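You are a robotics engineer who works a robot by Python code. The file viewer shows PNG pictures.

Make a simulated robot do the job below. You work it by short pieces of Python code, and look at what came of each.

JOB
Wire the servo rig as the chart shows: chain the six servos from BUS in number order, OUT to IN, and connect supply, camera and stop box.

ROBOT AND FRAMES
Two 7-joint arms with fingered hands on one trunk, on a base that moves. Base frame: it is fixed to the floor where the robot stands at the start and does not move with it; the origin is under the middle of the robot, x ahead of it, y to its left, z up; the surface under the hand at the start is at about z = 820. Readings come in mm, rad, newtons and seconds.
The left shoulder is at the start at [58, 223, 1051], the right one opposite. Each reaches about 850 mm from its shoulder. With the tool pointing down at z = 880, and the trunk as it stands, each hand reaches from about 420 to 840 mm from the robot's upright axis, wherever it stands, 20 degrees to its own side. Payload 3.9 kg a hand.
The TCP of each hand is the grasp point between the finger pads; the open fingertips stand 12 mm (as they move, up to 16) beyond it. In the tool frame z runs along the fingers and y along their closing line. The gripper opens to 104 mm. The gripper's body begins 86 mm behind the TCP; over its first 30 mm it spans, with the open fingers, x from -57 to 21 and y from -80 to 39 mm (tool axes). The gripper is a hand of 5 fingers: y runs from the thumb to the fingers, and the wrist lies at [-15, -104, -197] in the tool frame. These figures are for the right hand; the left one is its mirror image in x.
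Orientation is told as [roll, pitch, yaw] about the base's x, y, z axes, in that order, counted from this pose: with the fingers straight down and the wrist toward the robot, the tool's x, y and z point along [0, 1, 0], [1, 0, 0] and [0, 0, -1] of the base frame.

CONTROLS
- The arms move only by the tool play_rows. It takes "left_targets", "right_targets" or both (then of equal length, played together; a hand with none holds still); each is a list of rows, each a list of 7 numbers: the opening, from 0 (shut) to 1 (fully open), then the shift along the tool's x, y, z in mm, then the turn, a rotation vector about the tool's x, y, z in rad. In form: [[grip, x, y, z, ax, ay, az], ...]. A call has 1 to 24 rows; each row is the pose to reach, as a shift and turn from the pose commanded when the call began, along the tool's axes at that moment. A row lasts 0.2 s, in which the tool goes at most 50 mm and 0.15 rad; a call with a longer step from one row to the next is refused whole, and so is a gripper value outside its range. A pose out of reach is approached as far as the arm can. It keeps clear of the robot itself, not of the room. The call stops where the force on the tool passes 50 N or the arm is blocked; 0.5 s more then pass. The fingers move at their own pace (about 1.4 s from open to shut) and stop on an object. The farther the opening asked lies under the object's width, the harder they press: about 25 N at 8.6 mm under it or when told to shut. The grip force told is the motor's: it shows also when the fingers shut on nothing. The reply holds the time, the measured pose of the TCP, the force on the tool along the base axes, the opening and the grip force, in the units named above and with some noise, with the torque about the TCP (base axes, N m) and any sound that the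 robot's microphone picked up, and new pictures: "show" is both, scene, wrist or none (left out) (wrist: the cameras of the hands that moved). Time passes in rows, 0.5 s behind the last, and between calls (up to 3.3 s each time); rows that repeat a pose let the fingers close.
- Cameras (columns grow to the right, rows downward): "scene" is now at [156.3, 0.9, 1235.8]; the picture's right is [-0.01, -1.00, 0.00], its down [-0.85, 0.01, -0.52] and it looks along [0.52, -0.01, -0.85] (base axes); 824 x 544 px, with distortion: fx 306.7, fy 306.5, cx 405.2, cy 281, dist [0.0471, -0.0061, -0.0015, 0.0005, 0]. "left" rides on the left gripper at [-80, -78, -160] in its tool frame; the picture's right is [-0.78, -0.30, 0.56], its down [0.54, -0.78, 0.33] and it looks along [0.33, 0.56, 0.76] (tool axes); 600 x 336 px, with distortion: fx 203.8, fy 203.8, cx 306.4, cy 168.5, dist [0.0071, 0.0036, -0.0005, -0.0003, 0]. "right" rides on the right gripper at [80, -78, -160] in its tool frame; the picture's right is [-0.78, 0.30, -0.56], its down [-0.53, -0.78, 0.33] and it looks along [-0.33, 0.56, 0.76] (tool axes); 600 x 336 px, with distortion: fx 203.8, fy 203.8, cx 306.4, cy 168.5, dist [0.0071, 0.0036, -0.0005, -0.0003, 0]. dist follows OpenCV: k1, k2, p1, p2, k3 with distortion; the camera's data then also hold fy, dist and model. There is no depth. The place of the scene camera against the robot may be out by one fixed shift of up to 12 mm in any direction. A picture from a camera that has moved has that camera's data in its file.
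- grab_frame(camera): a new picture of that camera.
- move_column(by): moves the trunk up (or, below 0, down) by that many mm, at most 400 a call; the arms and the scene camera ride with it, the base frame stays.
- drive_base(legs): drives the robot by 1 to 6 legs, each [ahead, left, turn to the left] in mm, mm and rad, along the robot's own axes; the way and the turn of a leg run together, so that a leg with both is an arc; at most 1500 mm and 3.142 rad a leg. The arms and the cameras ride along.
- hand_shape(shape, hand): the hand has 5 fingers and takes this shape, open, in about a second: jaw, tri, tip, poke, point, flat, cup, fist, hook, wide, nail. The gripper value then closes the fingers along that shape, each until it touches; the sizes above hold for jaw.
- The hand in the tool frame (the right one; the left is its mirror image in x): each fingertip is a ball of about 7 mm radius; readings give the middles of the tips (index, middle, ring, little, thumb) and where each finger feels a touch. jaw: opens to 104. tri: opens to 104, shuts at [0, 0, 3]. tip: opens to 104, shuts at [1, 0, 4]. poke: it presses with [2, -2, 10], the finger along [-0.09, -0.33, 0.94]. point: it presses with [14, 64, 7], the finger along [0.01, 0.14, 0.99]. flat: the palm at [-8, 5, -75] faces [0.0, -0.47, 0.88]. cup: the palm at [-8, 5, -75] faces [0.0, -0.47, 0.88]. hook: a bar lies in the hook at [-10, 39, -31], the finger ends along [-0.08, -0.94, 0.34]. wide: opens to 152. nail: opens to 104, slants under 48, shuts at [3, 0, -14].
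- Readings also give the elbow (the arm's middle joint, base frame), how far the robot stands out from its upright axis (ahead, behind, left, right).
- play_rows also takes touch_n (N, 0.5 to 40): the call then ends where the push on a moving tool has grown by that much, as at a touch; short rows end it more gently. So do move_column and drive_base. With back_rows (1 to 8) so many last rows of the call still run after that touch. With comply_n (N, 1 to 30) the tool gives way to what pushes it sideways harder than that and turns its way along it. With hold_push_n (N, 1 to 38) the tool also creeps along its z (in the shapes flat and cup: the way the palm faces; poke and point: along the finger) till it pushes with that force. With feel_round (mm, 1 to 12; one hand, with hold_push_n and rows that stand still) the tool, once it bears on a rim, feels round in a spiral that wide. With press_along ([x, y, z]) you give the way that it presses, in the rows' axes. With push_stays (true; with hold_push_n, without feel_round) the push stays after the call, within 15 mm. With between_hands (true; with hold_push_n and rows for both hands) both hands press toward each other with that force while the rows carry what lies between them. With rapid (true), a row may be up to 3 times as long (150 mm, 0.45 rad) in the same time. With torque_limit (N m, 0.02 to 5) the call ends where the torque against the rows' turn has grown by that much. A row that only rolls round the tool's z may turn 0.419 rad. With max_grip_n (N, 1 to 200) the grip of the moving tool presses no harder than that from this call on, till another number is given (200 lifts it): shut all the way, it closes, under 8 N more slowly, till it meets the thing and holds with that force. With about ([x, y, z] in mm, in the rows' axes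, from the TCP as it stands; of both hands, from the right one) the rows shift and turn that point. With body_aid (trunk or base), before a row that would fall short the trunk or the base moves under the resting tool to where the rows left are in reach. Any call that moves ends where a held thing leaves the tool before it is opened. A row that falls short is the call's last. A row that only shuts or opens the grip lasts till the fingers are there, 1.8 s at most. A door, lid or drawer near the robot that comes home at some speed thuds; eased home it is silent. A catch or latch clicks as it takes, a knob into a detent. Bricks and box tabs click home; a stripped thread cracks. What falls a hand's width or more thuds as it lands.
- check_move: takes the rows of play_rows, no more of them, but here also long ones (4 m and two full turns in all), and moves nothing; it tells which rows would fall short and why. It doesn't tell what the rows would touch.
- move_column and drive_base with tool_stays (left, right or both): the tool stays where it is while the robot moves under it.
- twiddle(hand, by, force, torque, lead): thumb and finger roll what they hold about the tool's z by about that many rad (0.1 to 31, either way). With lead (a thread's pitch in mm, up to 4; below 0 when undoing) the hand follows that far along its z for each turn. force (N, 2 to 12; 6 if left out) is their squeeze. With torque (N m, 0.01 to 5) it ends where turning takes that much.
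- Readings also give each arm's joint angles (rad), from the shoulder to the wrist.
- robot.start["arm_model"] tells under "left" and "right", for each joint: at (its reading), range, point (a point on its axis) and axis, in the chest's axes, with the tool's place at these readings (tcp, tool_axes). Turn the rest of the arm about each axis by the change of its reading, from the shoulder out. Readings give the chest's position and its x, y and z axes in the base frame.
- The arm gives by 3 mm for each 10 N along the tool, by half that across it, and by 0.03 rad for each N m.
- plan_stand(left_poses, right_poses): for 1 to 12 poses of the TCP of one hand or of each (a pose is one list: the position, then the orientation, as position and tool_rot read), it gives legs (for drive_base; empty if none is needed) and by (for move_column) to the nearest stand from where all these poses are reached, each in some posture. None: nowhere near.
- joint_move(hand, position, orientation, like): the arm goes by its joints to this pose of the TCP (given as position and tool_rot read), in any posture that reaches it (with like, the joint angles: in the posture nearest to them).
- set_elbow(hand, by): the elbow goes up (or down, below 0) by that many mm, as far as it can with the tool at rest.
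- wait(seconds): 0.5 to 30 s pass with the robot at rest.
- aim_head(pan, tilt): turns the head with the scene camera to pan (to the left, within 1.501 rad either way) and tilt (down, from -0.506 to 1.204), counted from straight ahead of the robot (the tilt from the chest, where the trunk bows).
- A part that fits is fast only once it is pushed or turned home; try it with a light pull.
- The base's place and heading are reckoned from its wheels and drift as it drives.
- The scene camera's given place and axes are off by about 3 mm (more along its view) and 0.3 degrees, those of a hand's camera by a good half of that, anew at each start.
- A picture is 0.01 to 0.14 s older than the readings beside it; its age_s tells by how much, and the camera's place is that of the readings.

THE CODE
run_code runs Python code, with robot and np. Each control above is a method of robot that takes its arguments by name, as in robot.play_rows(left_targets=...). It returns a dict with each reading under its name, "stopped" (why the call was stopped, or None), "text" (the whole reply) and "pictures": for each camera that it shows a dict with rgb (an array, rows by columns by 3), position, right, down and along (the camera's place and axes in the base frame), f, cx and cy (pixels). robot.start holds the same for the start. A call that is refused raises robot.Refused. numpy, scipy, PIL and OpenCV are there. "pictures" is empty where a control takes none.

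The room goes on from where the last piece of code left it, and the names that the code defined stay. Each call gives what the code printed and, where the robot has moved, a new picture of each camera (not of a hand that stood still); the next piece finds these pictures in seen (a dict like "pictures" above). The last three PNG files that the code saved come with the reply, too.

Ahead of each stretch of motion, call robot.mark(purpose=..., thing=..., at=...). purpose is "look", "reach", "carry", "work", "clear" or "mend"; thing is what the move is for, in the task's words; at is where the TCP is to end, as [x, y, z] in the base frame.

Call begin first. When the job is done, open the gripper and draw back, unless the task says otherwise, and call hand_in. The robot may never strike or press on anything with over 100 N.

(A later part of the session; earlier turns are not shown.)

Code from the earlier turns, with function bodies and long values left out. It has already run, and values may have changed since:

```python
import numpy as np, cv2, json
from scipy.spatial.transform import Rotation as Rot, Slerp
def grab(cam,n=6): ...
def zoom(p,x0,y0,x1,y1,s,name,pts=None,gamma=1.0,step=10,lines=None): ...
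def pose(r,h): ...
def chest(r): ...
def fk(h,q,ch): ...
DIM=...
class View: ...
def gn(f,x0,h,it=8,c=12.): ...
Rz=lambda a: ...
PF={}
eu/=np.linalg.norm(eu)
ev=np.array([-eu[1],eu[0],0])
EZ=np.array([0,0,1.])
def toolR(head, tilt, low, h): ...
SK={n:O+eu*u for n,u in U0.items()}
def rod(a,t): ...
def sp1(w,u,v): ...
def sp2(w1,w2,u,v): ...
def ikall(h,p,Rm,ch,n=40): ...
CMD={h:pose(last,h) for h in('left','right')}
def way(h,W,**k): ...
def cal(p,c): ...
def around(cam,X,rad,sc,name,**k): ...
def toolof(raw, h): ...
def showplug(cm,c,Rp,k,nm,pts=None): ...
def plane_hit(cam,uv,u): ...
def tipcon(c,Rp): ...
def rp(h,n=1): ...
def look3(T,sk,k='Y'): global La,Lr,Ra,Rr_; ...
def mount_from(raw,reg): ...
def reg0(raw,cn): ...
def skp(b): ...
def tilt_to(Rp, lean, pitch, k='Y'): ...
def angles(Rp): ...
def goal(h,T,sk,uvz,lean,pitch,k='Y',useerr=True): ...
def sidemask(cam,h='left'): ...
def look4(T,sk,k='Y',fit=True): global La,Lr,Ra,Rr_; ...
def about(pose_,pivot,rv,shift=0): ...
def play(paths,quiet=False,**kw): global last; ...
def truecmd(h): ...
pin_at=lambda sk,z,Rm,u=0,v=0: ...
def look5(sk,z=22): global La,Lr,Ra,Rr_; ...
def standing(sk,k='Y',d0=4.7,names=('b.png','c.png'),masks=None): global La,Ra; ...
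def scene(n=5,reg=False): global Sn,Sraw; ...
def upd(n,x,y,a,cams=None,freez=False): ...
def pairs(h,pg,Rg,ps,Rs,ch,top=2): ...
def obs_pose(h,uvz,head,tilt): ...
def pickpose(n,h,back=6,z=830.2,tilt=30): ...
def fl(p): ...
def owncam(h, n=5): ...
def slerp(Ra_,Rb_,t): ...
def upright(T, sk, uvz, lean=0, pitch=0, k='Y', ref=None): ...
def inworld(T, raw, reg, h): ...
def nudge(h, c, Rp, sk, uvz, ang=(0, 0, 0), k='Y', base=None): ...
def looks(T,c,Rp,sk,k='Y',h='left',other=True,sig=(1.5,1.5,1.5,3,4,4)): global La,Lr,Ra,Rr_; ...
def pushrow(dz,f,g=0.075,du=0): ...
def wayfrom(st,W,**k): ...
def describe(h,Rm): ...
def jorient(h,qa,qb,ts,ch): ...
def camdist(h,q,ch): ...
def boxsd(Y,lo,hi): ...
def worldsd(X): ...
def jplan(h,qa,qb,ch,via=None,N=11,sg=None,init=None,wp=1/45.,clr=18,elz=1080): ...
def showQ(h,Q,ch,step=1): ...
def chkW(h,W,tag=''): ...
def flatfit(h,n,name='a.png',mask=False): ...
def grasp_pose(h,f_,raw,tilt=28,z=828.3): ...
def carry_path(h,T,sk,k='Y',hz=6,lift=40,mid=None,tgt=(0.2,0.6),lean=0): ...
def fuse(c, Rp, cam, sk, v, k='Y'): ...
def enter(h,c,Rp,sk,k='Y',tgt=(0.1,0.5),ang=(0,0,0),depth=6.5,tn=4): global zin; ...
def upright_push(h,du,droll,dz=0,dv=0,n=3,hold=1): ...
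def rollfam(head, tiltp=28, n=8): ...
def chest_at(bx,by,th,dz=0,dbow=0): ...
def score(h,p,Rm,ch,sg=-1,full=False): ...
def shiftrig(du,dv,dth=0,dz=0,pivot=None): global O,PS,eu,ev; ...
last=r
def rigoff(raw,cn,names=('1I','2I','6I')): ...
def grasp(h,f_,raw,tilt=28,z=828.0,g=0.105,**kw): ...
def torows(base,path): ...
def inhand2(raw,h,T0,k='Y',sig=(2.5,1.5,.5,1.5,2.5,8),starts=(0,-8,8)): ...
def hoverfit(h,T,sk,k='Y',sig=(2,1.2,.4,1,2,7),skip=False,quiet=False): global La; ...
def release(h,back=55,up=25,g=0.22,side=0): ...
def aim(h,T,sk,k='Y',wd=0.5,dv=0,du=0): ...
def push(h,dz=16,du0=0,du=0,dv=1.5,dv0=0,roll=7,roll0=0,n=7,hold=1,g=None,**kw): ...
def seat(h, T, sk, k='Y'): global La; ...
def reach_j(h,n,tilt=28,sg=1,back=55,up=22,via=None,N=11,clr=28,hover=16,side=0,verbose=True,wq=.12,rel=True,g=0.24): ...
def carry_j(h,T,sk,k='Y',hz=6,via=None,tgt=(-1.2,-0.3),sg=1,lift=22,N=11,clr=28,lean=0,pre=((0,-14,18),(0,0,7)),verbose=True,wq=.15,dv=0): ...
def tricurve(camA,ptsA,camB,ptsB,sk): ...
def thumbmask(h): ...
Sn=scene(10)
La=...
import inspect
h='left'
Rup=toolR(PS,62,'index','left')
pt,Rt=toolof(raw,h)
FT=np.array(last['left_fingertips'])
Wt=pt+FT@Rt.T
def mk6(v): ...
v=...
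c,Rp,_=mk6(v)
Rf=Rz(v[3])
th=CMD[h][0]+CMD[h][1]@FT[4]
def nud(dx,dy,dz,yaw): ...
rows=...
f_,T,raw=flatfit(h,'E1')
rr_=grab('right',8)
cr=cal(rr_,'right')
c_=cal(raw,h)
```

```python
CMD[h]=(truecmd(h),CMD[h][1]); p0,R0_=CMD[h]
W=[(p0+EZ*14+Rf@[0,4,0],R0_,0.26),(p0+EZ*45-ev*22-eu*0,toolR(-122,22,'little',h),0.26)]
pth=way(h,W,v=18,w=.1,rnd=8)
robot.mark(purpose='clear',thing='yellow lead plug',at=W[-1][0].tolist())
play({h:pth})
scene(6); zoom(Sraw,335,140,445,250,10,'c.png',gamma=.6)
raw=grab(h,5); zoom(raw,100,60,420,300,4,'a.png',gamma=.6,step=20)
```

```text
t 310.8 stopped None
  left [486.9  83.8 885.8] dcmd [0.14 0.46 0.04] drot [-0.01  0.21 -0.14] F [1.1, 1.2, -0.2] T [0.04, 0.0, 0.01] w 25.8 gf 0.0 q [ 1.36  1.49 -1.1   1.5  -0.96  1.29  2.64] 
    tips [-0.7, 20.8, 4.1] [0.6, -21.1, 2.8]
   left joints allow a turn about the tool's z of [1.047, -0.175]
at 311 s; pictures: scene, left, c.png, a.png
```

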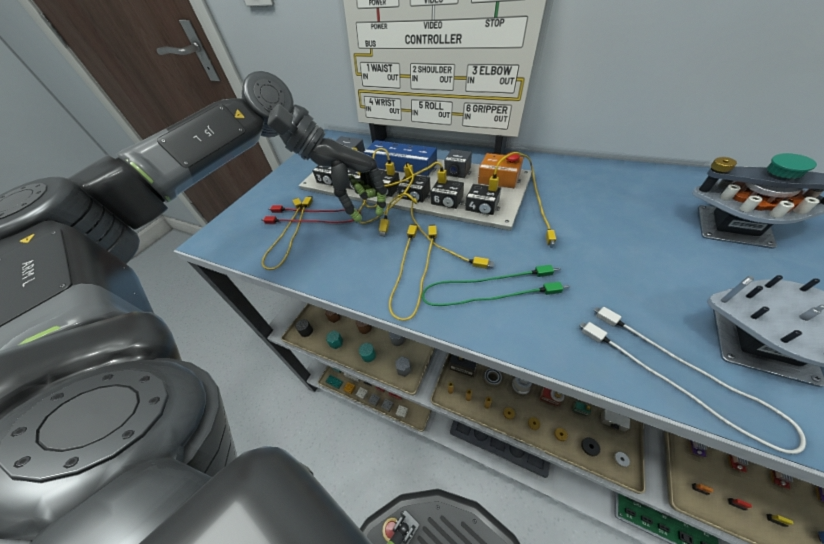

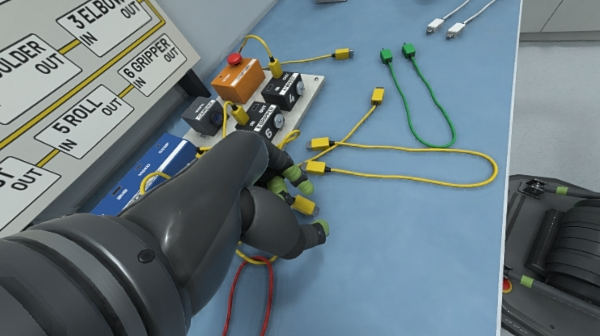

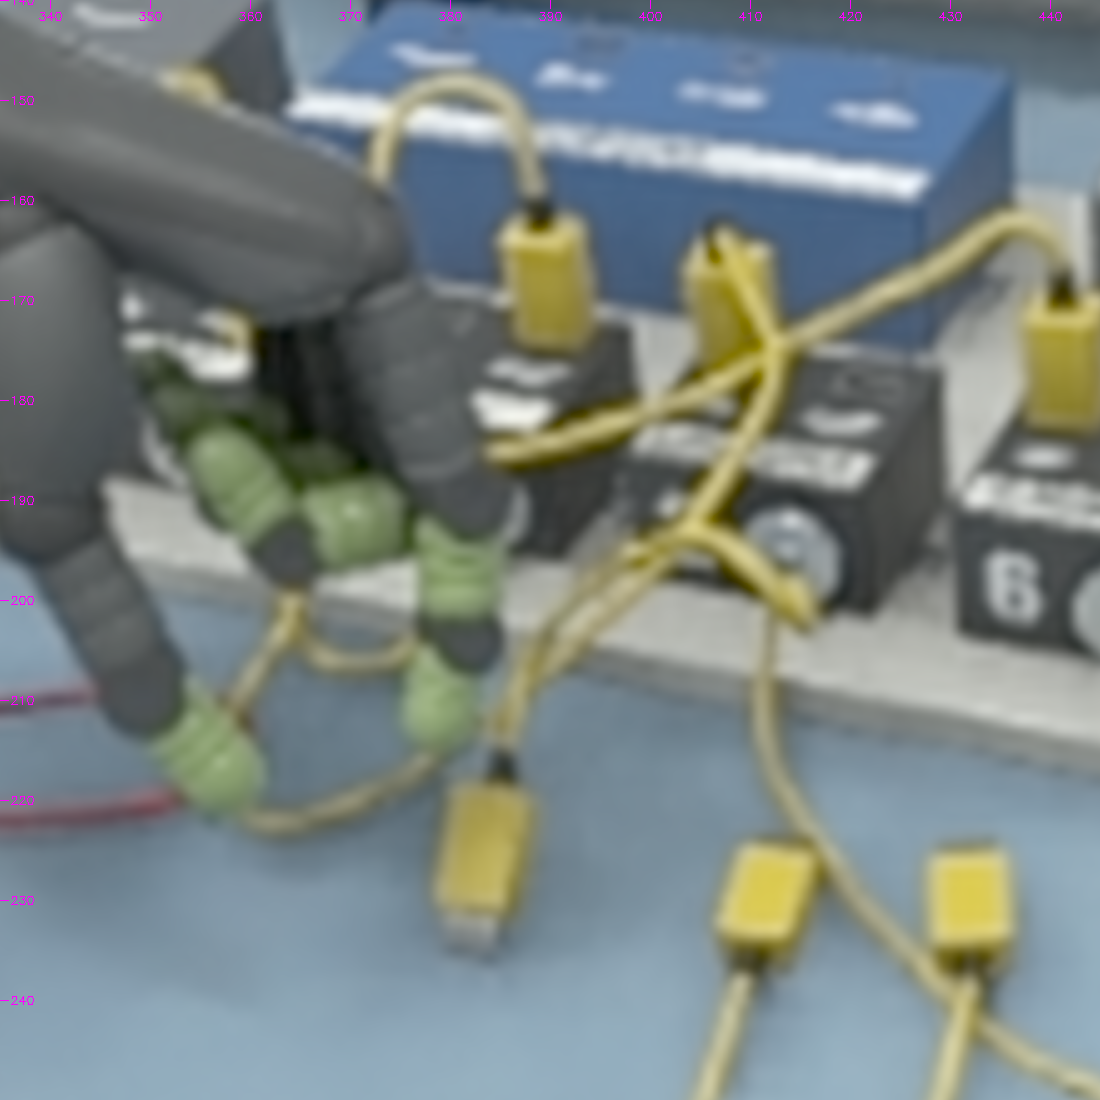

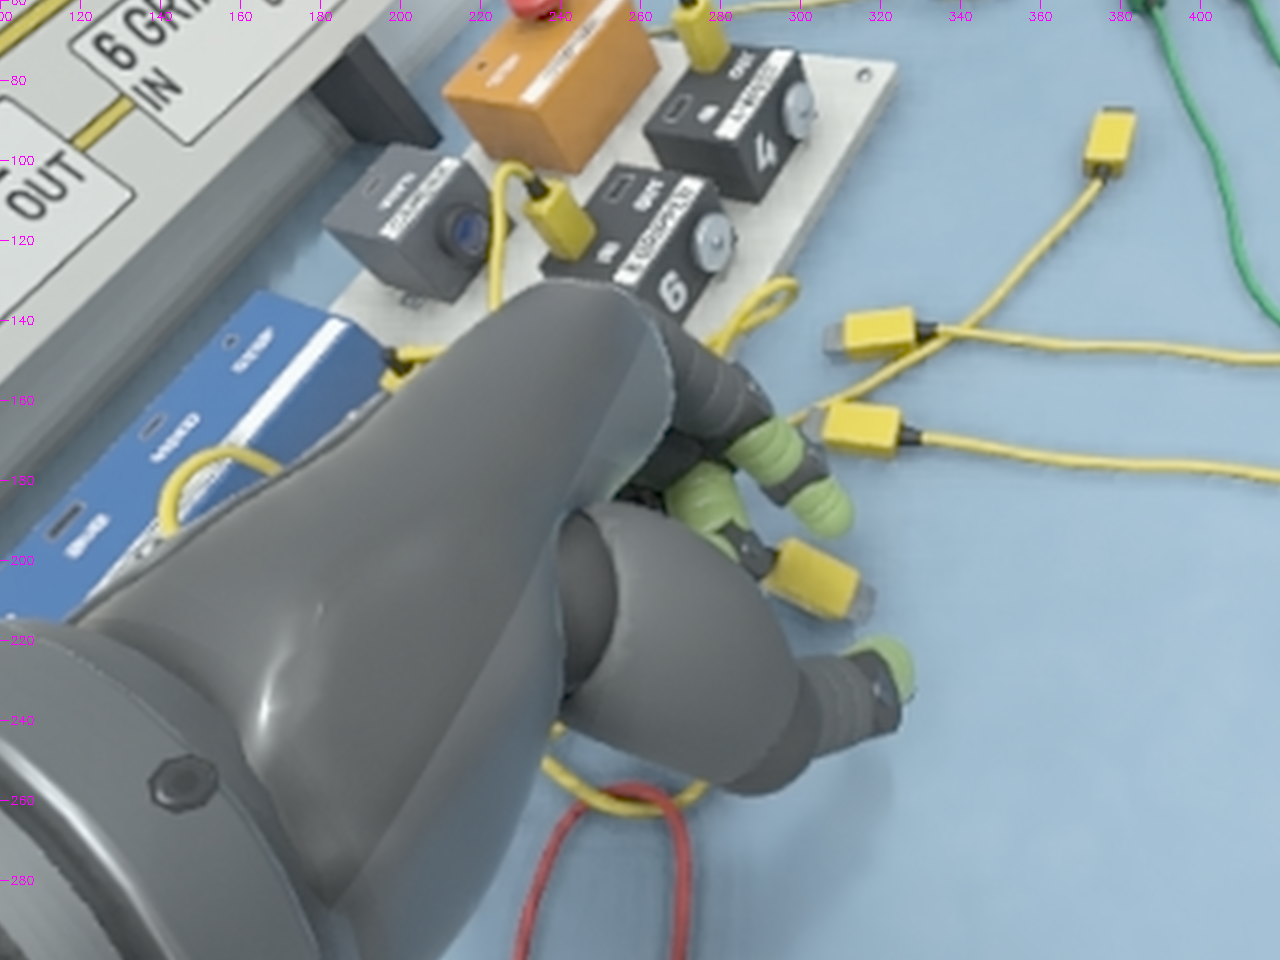

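```python
c_=cal(raw,h)
upd('E2',543,-132,-80,cams=[Sn,c_]); showplug(c_,PF['E2'][:3],Rz(np.radians(PF['E2'][3])),'Y','a.png')
upd('D1',542,25,25,cams=[Sn,c_]); upd('D2',560,-8,28,cams=[Sn,c_])
upd('G1',580,-228,-47,cams=[Sn]); upd('G2',552,-253,-48,cams=[Sn])
ch=chest(last)
for sg in(1,-1):
    print('sg',sg)
    try: pth,pg=reach_j(h,'E2',tilt=27,sg=sg,rel=False,via=[np.array([470,20,930.]),np.array([510,-100,900.])]); 
    except Exception as e: print('err',e)
```

```text
E2 [ 540.41 -132.41  826.    -73.32] 9.7
D1 [542.39  25.05 826.    23.61] 14.5
D2 [562.61 -10.47 826.    34.04] 16.1
G1 [ 578.93 -230.3   826.    -45.57] 5.2
G2 [ 550.96 -255.8   826.    -46.86] 5.2
sg 1
err 'dict' object is not callable
sg -1
err 'dict' object is not callable
at 311 s; pictures: scene, a.png
```

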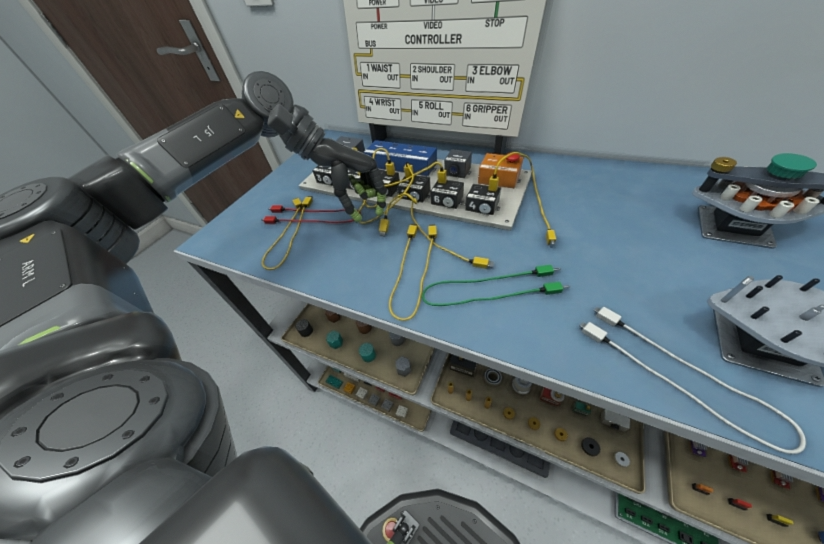

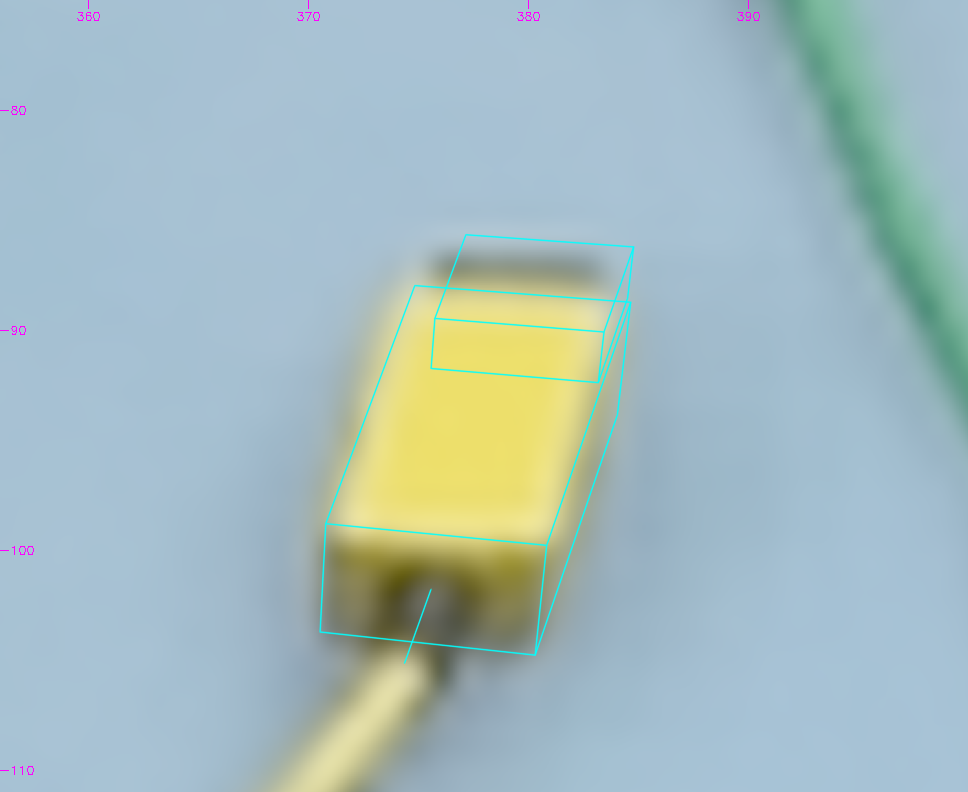

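```python
import traceback
try: reach_j(h,'E2',tilt=27,sg=1,rel=False)
except Exception: traceback.print_exc(limit=-3)
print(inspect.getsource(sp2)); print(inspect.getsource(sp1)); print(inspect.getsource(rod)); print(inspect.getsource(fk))
```

```text
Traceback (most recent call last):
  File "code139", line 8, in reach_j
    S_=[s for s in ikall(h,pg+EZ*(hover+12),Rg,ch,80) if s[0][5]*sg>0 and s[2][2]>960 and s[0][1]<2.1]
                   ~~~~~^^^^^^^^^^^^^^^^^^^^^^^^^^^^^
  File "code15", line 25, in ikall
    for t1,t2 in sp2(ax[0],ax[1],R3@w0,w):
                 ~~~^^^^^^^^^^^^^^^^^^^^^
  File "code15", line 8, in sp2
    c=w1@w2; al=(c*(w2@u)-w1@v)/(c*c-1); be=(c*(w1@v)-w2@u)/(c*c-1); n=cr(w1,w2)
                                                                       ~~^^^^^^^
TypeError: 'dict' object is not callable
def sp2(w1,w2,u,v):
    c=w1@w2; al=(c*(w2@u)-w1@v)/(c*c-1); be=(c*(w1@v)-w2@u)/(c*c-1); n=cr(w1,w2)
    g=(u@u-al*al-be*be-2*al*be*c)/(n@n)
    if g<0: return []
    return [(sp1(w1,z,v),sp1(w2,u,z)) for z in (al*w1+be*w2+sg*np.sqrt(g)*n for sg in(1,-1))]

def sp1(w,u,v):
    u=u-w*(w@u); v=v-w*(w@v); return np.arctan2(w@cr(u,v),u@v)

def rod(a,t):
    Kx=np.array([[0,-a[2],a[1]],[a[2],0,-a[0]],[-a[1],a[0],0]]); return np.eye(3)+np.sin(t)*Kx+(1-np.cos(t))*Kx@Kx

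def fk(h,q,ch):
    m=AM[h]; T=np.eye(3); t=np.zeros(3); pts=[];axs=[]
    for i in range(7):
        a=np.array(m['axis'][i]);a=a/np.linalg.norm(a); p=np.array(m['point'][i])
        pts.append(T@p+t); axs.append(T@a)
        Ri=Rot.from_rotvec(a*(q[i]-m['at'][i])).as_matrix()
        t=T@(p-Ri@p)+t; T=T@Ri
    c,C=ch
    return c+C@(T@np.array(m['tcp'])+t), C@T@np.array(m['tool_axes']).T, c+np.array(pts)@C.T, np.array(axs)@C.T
at 311 s; pictures: scene
```

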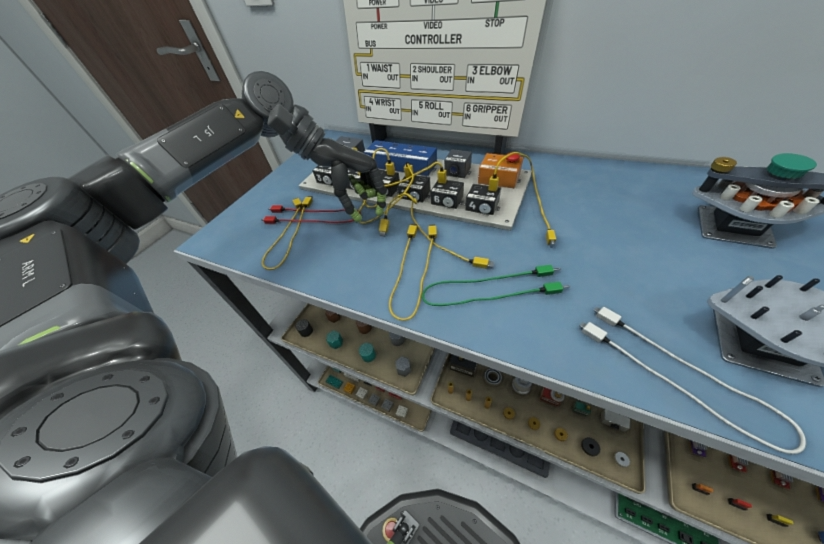

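```python
def cr(a,b): return np.array([a[1]*b[2]-a[2]*b[1],a[2]*b[0]-a[0]*b[2],a[0]*b[1]-a[1]*b[0]])
import dis,types
def gl(code):
    s={i.argval for i in dis.get_instructions(code) if i.opname=='LOAD_GLOBAL'}
    for c in code.co_consts:
        if isinstance(c,types.CodeType): s|=gl(c)
    return s
used=set()
for n_,f in list(globals().items()):
    if isinstance(f,types.FunctionType) and f.__globals__ is globals(): used|=gl(f.__code__)
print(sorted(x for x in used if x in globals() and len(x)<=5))
for sg in(1,-1):
    print('sg',sg)
    try: pth,pg=reach_j(h,'E2',tilt=27,sg=sg,rel=False,via=[np.array([470,20,930.]),np.array([510,-100,900.])]); 
    except Exception as e: print('err',e)
```

```text
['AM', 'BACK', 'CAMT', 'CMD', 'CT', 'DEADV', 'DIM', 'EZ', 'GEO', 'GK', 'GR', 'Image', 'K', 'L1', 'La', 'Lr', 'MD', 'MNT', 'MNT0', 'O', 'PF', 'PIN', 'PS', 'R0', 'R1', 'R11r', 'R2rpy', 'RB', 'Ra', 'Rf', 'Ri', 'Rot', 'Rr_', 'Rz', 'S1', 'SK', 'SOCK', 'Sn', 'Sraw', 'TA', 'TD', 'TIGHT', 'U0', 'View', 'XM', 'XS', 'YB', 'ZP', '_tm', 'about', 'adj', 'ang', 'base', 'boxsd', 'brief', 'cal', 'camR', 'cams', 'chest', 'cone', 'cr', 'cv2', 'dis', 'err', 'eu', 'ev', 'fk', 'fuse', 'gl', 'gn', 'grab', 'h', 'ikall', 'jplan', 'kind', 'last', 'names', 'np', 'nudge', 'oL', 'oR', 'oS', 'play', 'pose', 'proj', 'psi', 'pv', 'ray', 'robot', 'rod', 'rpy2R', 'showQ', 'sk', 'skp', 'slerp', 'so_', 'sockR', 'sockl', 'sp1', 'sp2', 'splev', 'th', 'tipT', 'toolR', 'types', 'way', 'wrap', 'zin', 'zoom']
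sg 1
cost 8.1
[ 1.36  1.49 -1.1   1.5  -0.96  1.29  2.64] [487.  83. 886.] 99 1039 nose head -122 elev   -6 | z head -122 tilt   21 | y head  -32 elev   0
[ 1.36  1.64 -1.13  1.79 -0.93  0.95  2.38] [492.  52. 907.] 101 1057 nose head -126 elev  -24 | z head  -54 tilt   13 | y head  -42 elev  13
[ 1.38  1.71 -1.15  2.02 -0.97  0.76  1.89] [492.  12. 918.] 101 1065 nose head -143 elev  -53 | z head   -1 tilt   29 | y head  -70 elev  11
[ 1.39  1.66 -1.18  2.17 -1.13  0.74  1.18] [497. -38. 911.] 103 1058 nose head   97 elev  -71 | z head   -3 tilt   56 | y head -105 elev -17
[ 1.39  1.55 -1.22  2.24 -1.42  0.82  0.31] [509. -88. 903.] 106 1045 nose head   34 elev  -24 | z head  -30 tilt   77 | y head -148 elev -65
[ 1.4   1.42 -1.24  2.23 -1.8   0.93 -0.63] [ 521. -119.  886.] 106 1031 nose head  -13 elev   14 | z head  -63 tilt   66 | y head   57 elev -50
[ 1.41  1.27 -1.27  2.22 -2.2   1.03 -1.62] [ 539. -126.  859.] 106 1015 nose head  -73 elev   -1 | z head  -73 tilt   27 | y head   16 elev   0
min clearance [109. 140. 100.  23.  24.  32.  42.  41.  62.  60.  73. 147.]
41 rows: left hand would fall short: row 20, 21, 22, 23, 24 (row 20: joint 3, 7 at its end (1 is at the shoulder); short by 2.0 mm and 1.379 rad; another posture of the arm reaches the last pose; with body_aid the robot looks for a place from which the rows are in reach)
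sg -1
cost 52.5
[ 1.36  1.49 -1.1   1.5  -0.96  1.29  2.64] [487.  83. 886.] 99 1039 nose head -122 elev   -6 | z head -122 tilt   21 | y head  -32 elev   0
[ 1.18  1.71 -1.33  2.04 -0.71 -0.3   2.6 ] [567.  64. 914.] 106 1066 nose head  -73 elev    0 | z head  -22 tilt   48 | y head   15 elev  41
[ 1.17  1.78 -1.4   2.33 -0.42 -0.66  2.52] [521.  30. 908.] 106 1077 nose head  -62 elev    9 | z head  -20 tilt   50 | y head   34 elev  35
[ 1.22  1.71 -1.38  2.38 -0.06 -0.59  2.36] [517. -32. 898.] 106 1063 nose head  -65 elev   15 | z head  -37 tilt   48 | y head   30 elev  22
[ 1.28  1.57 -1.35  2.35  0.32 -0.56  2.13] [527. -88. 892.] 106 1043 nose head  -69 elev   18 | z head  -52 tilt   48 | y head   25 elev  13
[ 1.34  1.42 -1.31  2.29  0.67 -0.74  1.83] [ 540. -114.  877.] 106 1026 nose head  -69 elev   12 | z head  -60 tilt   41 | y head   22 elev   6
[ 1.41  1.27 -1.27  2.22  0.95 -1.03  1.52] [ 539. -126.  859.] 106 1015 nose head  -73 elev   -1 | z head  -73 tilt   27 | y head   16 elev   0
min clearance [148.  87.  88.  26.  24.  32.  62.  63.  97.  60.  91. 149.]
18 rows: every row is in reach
at 311 s; pictures: scene
```

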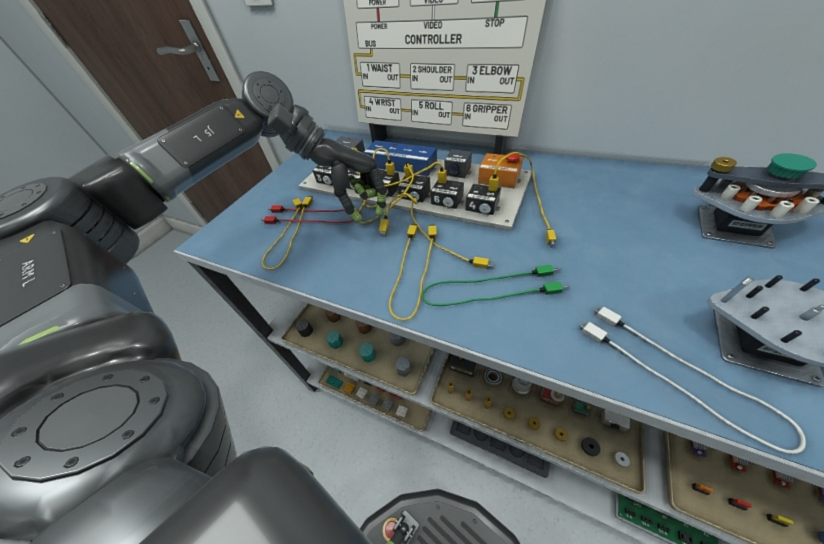

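```python
def patch(fn,*pairs):
    src=SRC.get(fn) or inspect.getsource(globals()[fn])
    for a,b in pairs:
        assert a in src,(fn,a); src=src.replace(a,b)
    SRC[fn]=src; exec(src,globals())
SRC={}
for fn in('reach_j','carry_j'): patch(fn,("sg=sg if min(abs(qb[5]),abs(qa[5]))>.45 else None","sg=sg if min(sg*qb[5],sg*qa[5])>.45 else None"))
pth,pg=reach_j(h,'E2',tilt=27,sg=-1,rel=False,via=[np.array([490,20,915.]),np.array([520,-90,895.])])
qE=np.array([1.41,1.27,-1.27,2.22,.95,-1.03,1.52]); pb=SK['4I']+EZ*52-ev*18
for sg in(1,-1):
    S_=[s for s in ikall(h,pb,Rup,ch,80) if s[0][5]*sg>0 and s[2][2]>960 and s[0][1]<2.1]
    qb=max(S_,key=lambda s:min(s[1],.5)-.15*np.linalg.norm((s[0]-qE)*[1,1,1,1,.5,.5,.5]))[0]
    Q,cost=jplan(h,qE,qb,ch,via=[pg*.8+pb*.2+EZ*60,pb-ev*55+EZ*12],elz=1060); print(sg,cost); showQ(h,Q,ch,2)
    chkW(h,pth[1::2]+[pth[-1]]+[fk(h,q,ch)[:2] for q in Q[1:]]+[(SK['4I']+EZ*17-ev*4,Rup)])
```

```text
cost 4.3
[ 1.36  1.49 -1.1   1.5  -0.96  1.29  2.64] [487.  83. 886.] 99 1039 nose head -122 elev   -6 | z head -122 tilt   21 | y head  -32 elev   0
[ 1.31  1.63 -1.19  1.65 -0.65  0.97  2.49] [489.  50. 900.] 102 1054 nose head -116 elev   -1 | z head  -89 tilt   29 | y head  -26 elev  14
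[ 1.26  1.71 -1.27  1.83 -0.33  0.66  2.3 ] [495.  12. 910.] 105 1064 nose head -109 elev    5 | z head  -75 tilt   40 | y head  -16 elev  24
[ 1.23  1.7  -1.34  2.01  0.    0.34  2.11] [508. -38. 907.] 106 1062 nose head -101 elev   13 | z head  -68 tilt   49 | y head   -3 elev  27
[ 1.24  1.6  -1.37  2.15  0.34 -0.04  1.91] [528. -85. 896.] 106 1047 nose head  -89 elev   19 | z head  -64 tilt   52 | y head    7 elev  21
[ 1.31  1.46 -1.33  2.22  0.66 -0.5   1.71] [ 546. -111.  876.] 106 1028 nose head  -77 elev   14 | z head  -62 tilt   43 | y head   15 elev  11
[ 1.41  1.27 -1.27  2.22  0.95 -1.03  1.52] [ 539. -126.  859.] 106 1015 nose head  -73 elev   -1 | z head  -73 tilt   27 | y head   16 elev   0
min clearance [173.  92.  83.  26.  24.  32.  62.  63.  97.  60.  91. 161.]
13 rows: every row is in reach
1 3.283844832803139
[ 1.41  1.27 -1.27  2.22  0.95 -1.03  1.52] [ 536. -127.  857.] 106 1015 nose head  -73 elev   -1 | z head  -74 tilt   27 | y head   16 elev   0
[ 1.37  1.37 -1.33  2.24  0.56 -0.7   1.61] [ 562. -119.  881.] 106 1020 nose head  -79 elev    2 | z head  -50 tilt   35 | y head   11 elev  18
[ 1.34  1.43 -1.37  2.21  0.11 -0.41  1.71] [ 573. -108.  907.] 106 1026 nose head  -89 elev   -3 | z head  -38 tilt   42 | y head   -1 elev  36
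[ 1.34  1.47 -1.38  2.11 -0.39 -0.19  1.81] [588. -83. 923.] 106 1030 nose head  -94 elev  -20 | z head  -24 tilt   47 | y head  -28 elev  47
[ 1.37  1.45 -1.35  2.   -0.92 -0.01  1.92] [609. -61. 930.] 106 1030 nose head  -96 elev  -43 | z head  -10 tilt   51 | y head  -59 elev  39
[ 1.4   1.37 -1.31  1.92 -1.45  0.2   2.05] [633. -52. 925.] 106 1024 nose head  -98 elev  -67 | z head    0 tilt   55 | y head  -74 elev  20
[ 1.43  1.26 -1.27  1.87 -1.96  0.44  2.2 ] [665. -43. 919.] 106 1016 nose head   17 elev  -89 | z head   13 tilt   61 | y head  -76 elev   0
 every row is in reach
-1 1.5307298907410152
[ 1.41  1.27 -1.27  2.22  0.95 -1.03  1.52] [ 536. -127.  857.] 106 1015 nose head  -73 elev   -1 | z head  -74 tilt   27 | y head   16 elev   0
[ 1.47  1.29 -1.27  2.18  1.01 -0.92  1.12] [ 550. -119.  883.] 106 1024 nose head  -88 elev   -9 | z head  -62 tilt   20 | y head    0 elev   9
[ 1.51  1.31 -1.26  2.14  1.07 -0.81  0.72] [ 566. -106.  906.] 106 1029 nose head  -99 elev  -21 | z head  -33 tilt   18 | y head  -17 elev  18
[ 1.53  1.32 -1.27  2.08  1.11 -0.72  0.31] [588. -83. 921.] 106 1032 nose head -106 elev  -37 | z head   -3 tilt   24 | y head  -34 elev  21
[ 1.53  1.32 -1.28  2.01  1.13 -0.62 -0.1 ] [613. -60. 928.] 106 1032 nose head -112 elev  -54 | z head   10 tilt   36 | y head  -50 elev  18
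[ 1.52  1.3  -1.31  1.95  1.16 -0.52 -0.51] [639. -49. 926.] 106 1028 nose head -117 elev  -72 | z head   14 tilt   48 | y head  -65 elev  11
[ 1.48  1.26 -1.33  1.87  1.18 -0.42 -0.92] [665. -43. 919.] 106 1022 nose head   17 elev  -89 | z head   13 tilt   61 | y head  -76 elev   0
 every row is in reach
at 311 s; pictures: scene
```

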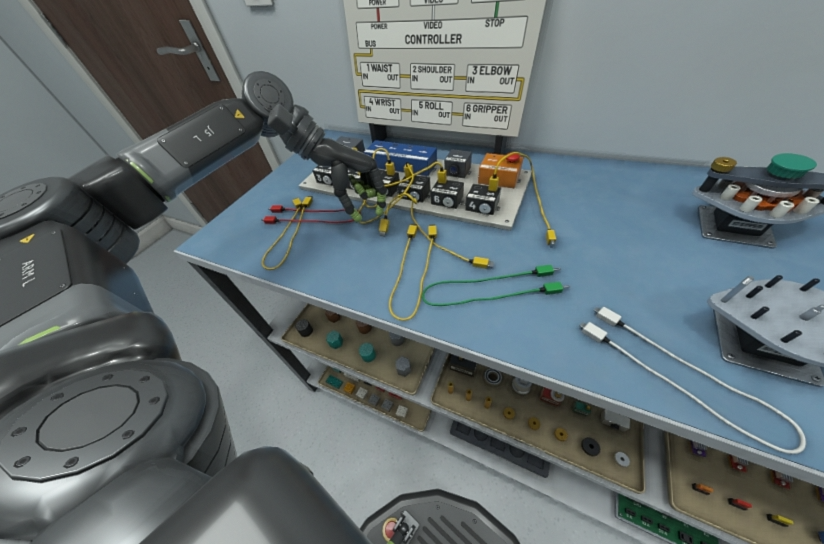

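```python
robot.mark(purpose='reach',thing='yellow lead plug for servo 4 IN',at=pg.tolist())
play({h:pth})
f_,T,raw=flatfit(h,'E2')
```

```text
t 315.6 stopped None
  left [ 537.9 -125.1  846.2] dcmd [-0.91  0.91 -0.92] drot [ 0.24 -0.17 -0.35] F [0.5, 0.8, 0.5] T [0.02, -0.02, 0.01] w 24.1 gf 0.0 q [ 1.    1.19 -0.82  2.22  0.9  -1.14  1.42] 
    tips [-0.1, 20.3, 4.0] [0.6, -19.5, 2.9]
   left joints allow a turn about the tool's z of [0.698, -1.745]
E2 hand cam [ 541.86 -131.24  826.    -70.97] 8.8 was [ 540.41 -132.41  826.    -73.32] tag-reading [ 1.66 -2.52  1.15]
T [ 5.93  1.08 20.93] yaw 2.7
at 316 s; pictures: scene, left, a.png
```

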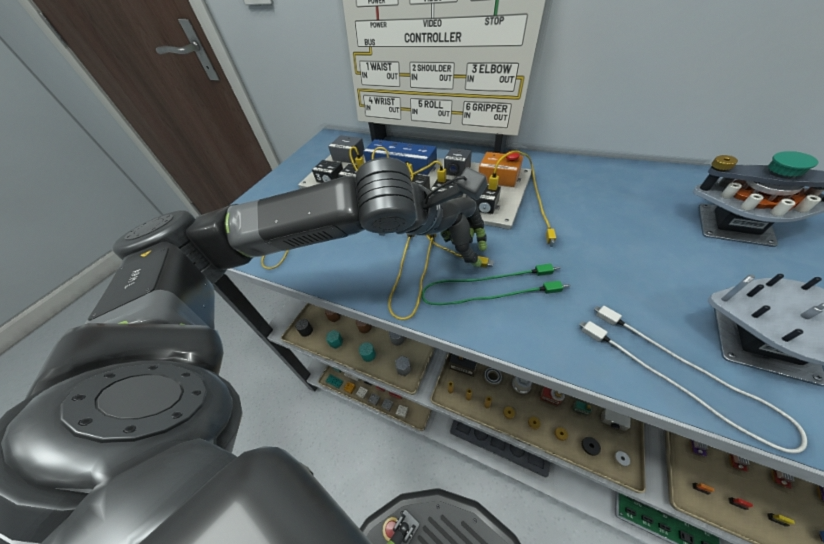

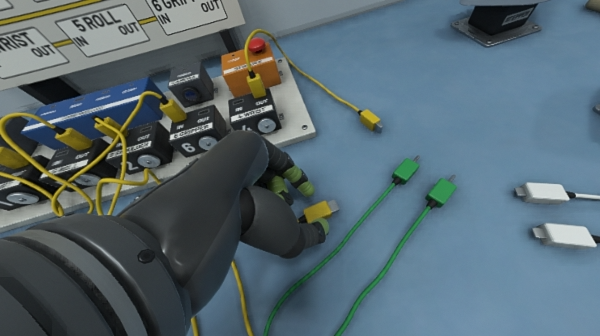

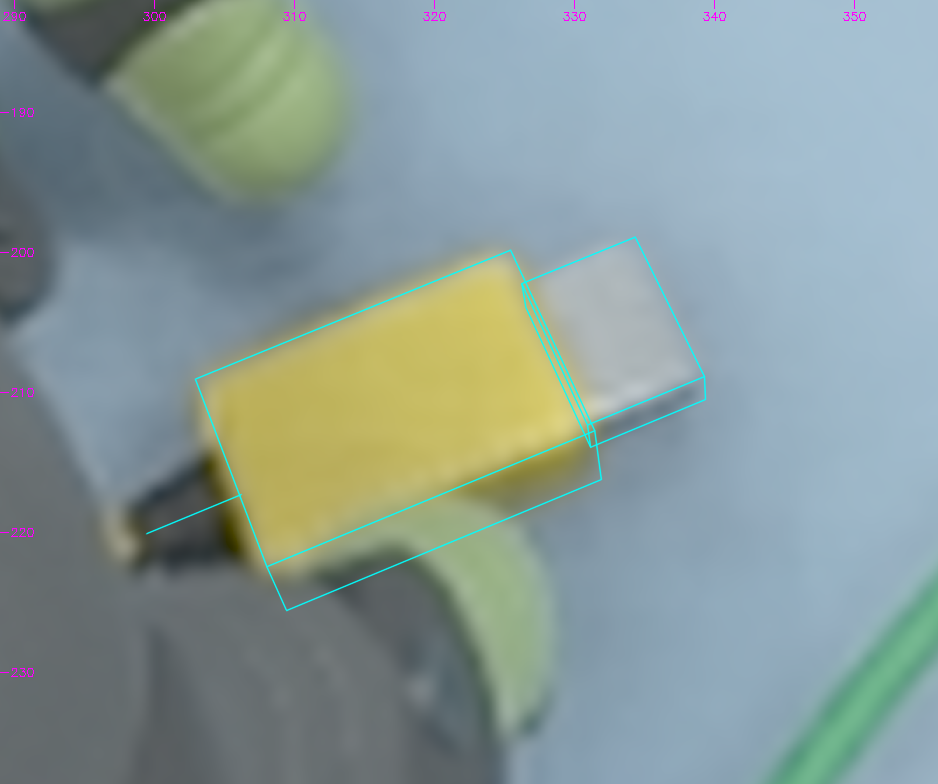

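```python
rawE2=raw; zoom(raw,0,20,400,240,4,'b.png',gamma=.6,step=20)
grasp(h,f_,raw,tilt=27,z=828.0,g=0.0,max_grip_n=12)
f_,T,raw=flatfit(h,'E2',mask=True)
```

```text
t 317.9 stopped None
  left [ 537.2 -123.7  831.5] dcmd [-0.76  0.78 -0.26] drot [-0.1  -0.1  -0.19] F [0.5, 0.7, 0.4] T [-0.03, -0.02, 0.0] w 15.4 gf 5.4 q [ 0.96  1.19 -0.83  2.23  0.83 -1.13  1.49] 
    tips [-1.1, 12.7, 3.5] [-0.1, -14.8, 1.8]
   left_mean force [0.48, 0.13, 0.47]
   left_touch [[-0.8, 8.3, 3.9], None, None, None, [-0.2, -8.9, 3.1]]
   right_mean force [-0.03, -0.01, 0.12]
   left joints allow a turn about the tool's z of [0.698, -1.745]
E2 hand cam [ 538.33 -131.1   826.    -72.82] 7.7 was [ 540.41 -132.41  826.    -73.32] tag-reading [-1.2  -2.18  0.03]
T [-2.52  0.5   7.53] yaw -2.0
at 318 s; pictures: scene, left, b.png, a.png
```

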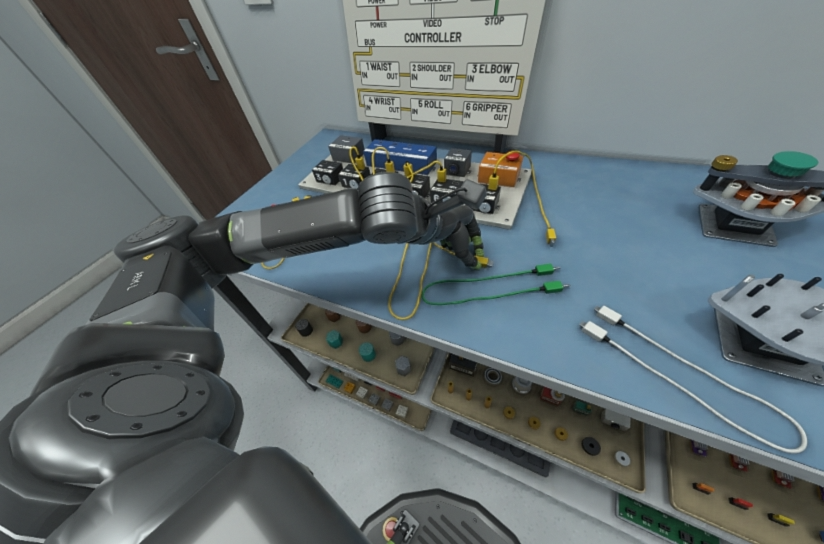

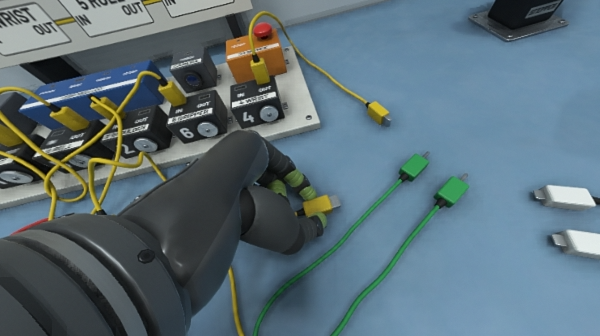

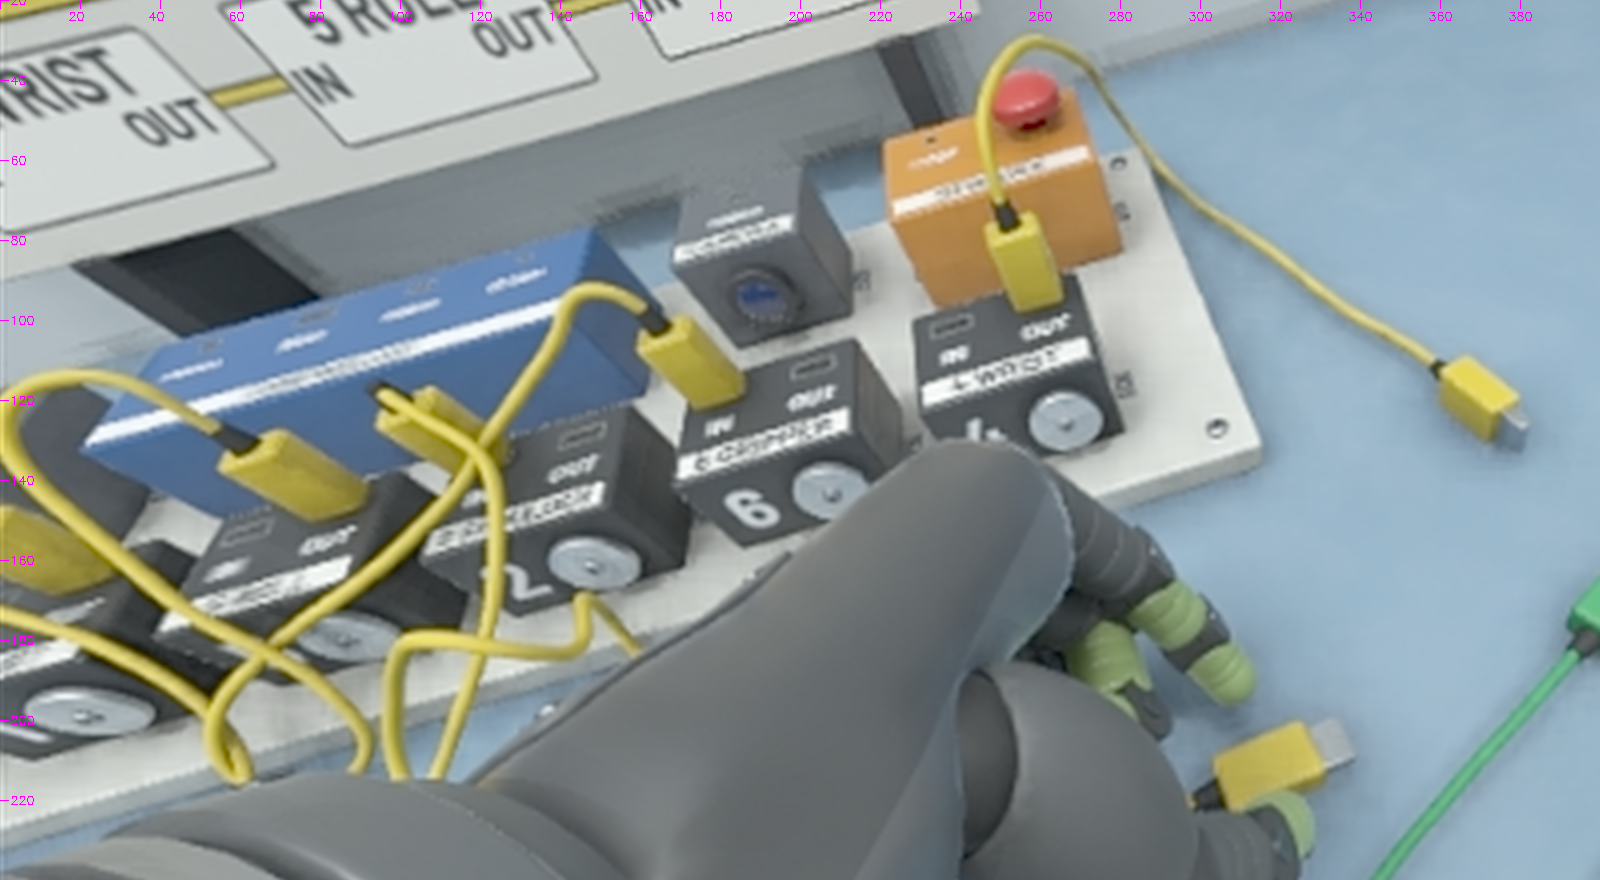

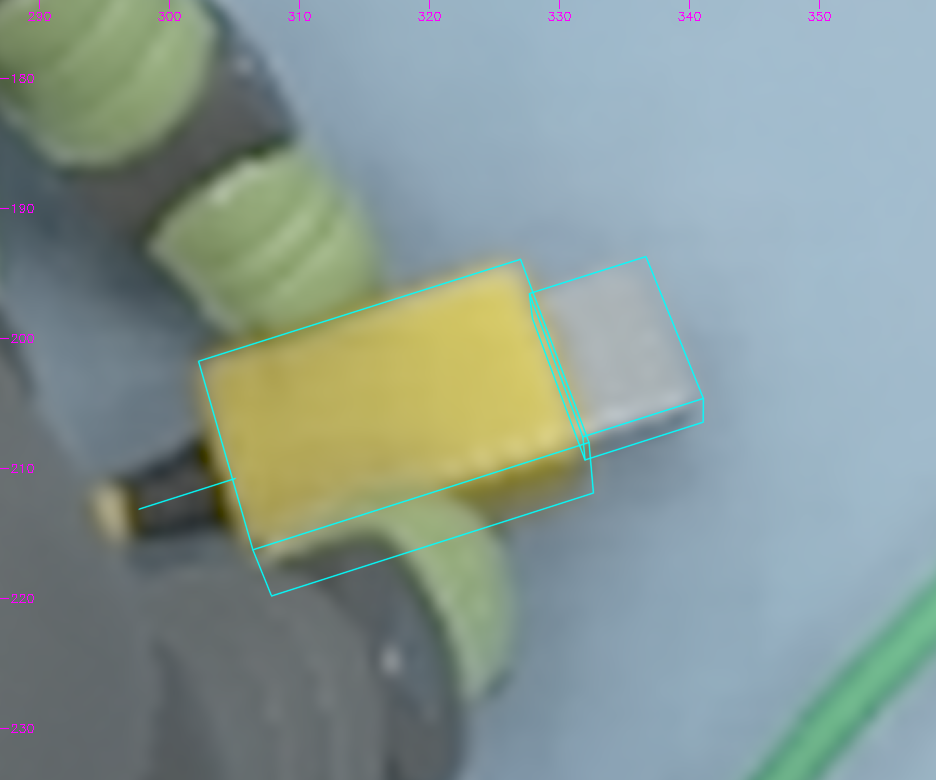

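```python
sk=SK['4I']; TE2=T; print(last['left_elbow'])
pth=carry_j(h,T,sk,sg=-1,tgt=(-1.2,-0.3),pre=((-3,-16,20),(-1,0,8)))
```

```text
[207.5, 163.9, 960.4]
cost 2.5
[ 1.01  1.19 -0.81  2.23  0.89 -1.18  1.47] [ 537. -124.  854.] 106 966 nose head  -70 elev    0 | z head  -71 tilt   27 | y head   19 elev   0
[ 1.09  1.28 -0.83  2.18  1.01 -0.91  0.87] [ 556. -110.  894.] 106 991 nose head  -93 elev  -13 | z head  -48 tilt   21 | y head   -7 elev  16
[ 1.14  1.33 -0.85  2.1   1.1  -0.71  0.25] [584. -79. 921.] 106 1004 nose head -105 elev  -35 | z head   -7 tilt   27 | y head  -34 elev  24
[ 1.14  1.31 -0.87  2.    1.16 -0.59 -0.38] [620. -50. 930.] 106 1001 nose head -110 elev  -62 | z head   10 tilt   43 | y head  -59 elev  18
[ 1.1   1.23 -0.88  1.89  1.2  -0.5  -1.03] [661. -41. 921.] 106 982 nose head  -54 elev  -87 | z head   13 tilt   62 | y head  -75 elev   1
min clearance [ 52. 125.  98.  24.  22.  30.  59.  61.  95.  58.  89. 101.]
tip [[74.0, -158.0, -13.0], [69.0, -152.0, 4.0], [60.0, -143.0, 19.0], [47.0, -128.0, 29.0], [29.0, -106.0, 35.0], [13.0, -82.0, 38.0], [3.0, -57.0, 35.0], [-1.0, -32.0, 29.0], [-1.0, -3.0, 15.0]]
19 rows: every row is in reach
at 318 s; pictures: scene
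```

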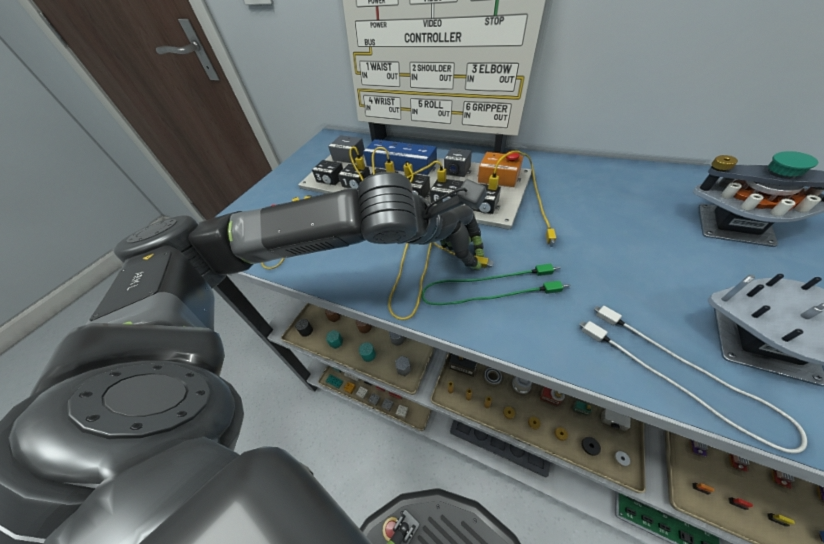

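```python
robot.mark(purpose='carry',thing='yellow lead plug to servo 4 IN',at=pth[-1][0].tolist())
play({h:pth})
cf,Rp,T1,a=aim(h,T,sk)
zoom(La,220,110,400,280,6,'b.png',gamma=.6)
```

```text
t 322.2 stopped None
  left [678.  -40.8 900.7] dcmd [ 1.13 -0.87  0.09] drot [-0.1  -0.1  -0.34] F [-0.8, -0.2, -0.2] T [0.0, -0.02, 0.01] w 15.2 gf 5.0 q [ 1.18  1.2  -1.01  1.82  1.2  -0.43 -1.04] 
    tips [-1.1, 13.1, 3.5] [-1.8, -13.4, 3.3]
   left_touch [[-1.5, 8.0, 3.6], None, None, None, [-0.6, -7.8, 3.6]]
   left joints allow a turn about the tool's z of [3.665, -1.745]
dead reckoning tip [0.01 0.63 6.1 ]
prior: tip [2.19 1.41 7.09] [-0.12  0.29 -0.19]
in hand: shift [ 0.85  0.54 -0.  ] turn(roll,pitch,yaw) [-0.04 -0.03  3.73] score 35.0 45
refit: tip [4.47 1.4  6.3 ] lean,pitch,roll [-3.85  0.25 -0.16]
tip rel socket (u,v,z) [4.6  1.71 6.26] axis [ 0.07  0.   -1.  ] width dir [ 1.   -0.    0.07]
error u,v 4.1 -0.2
at 322 s; pictures: scene, left, a.png, b.png
```

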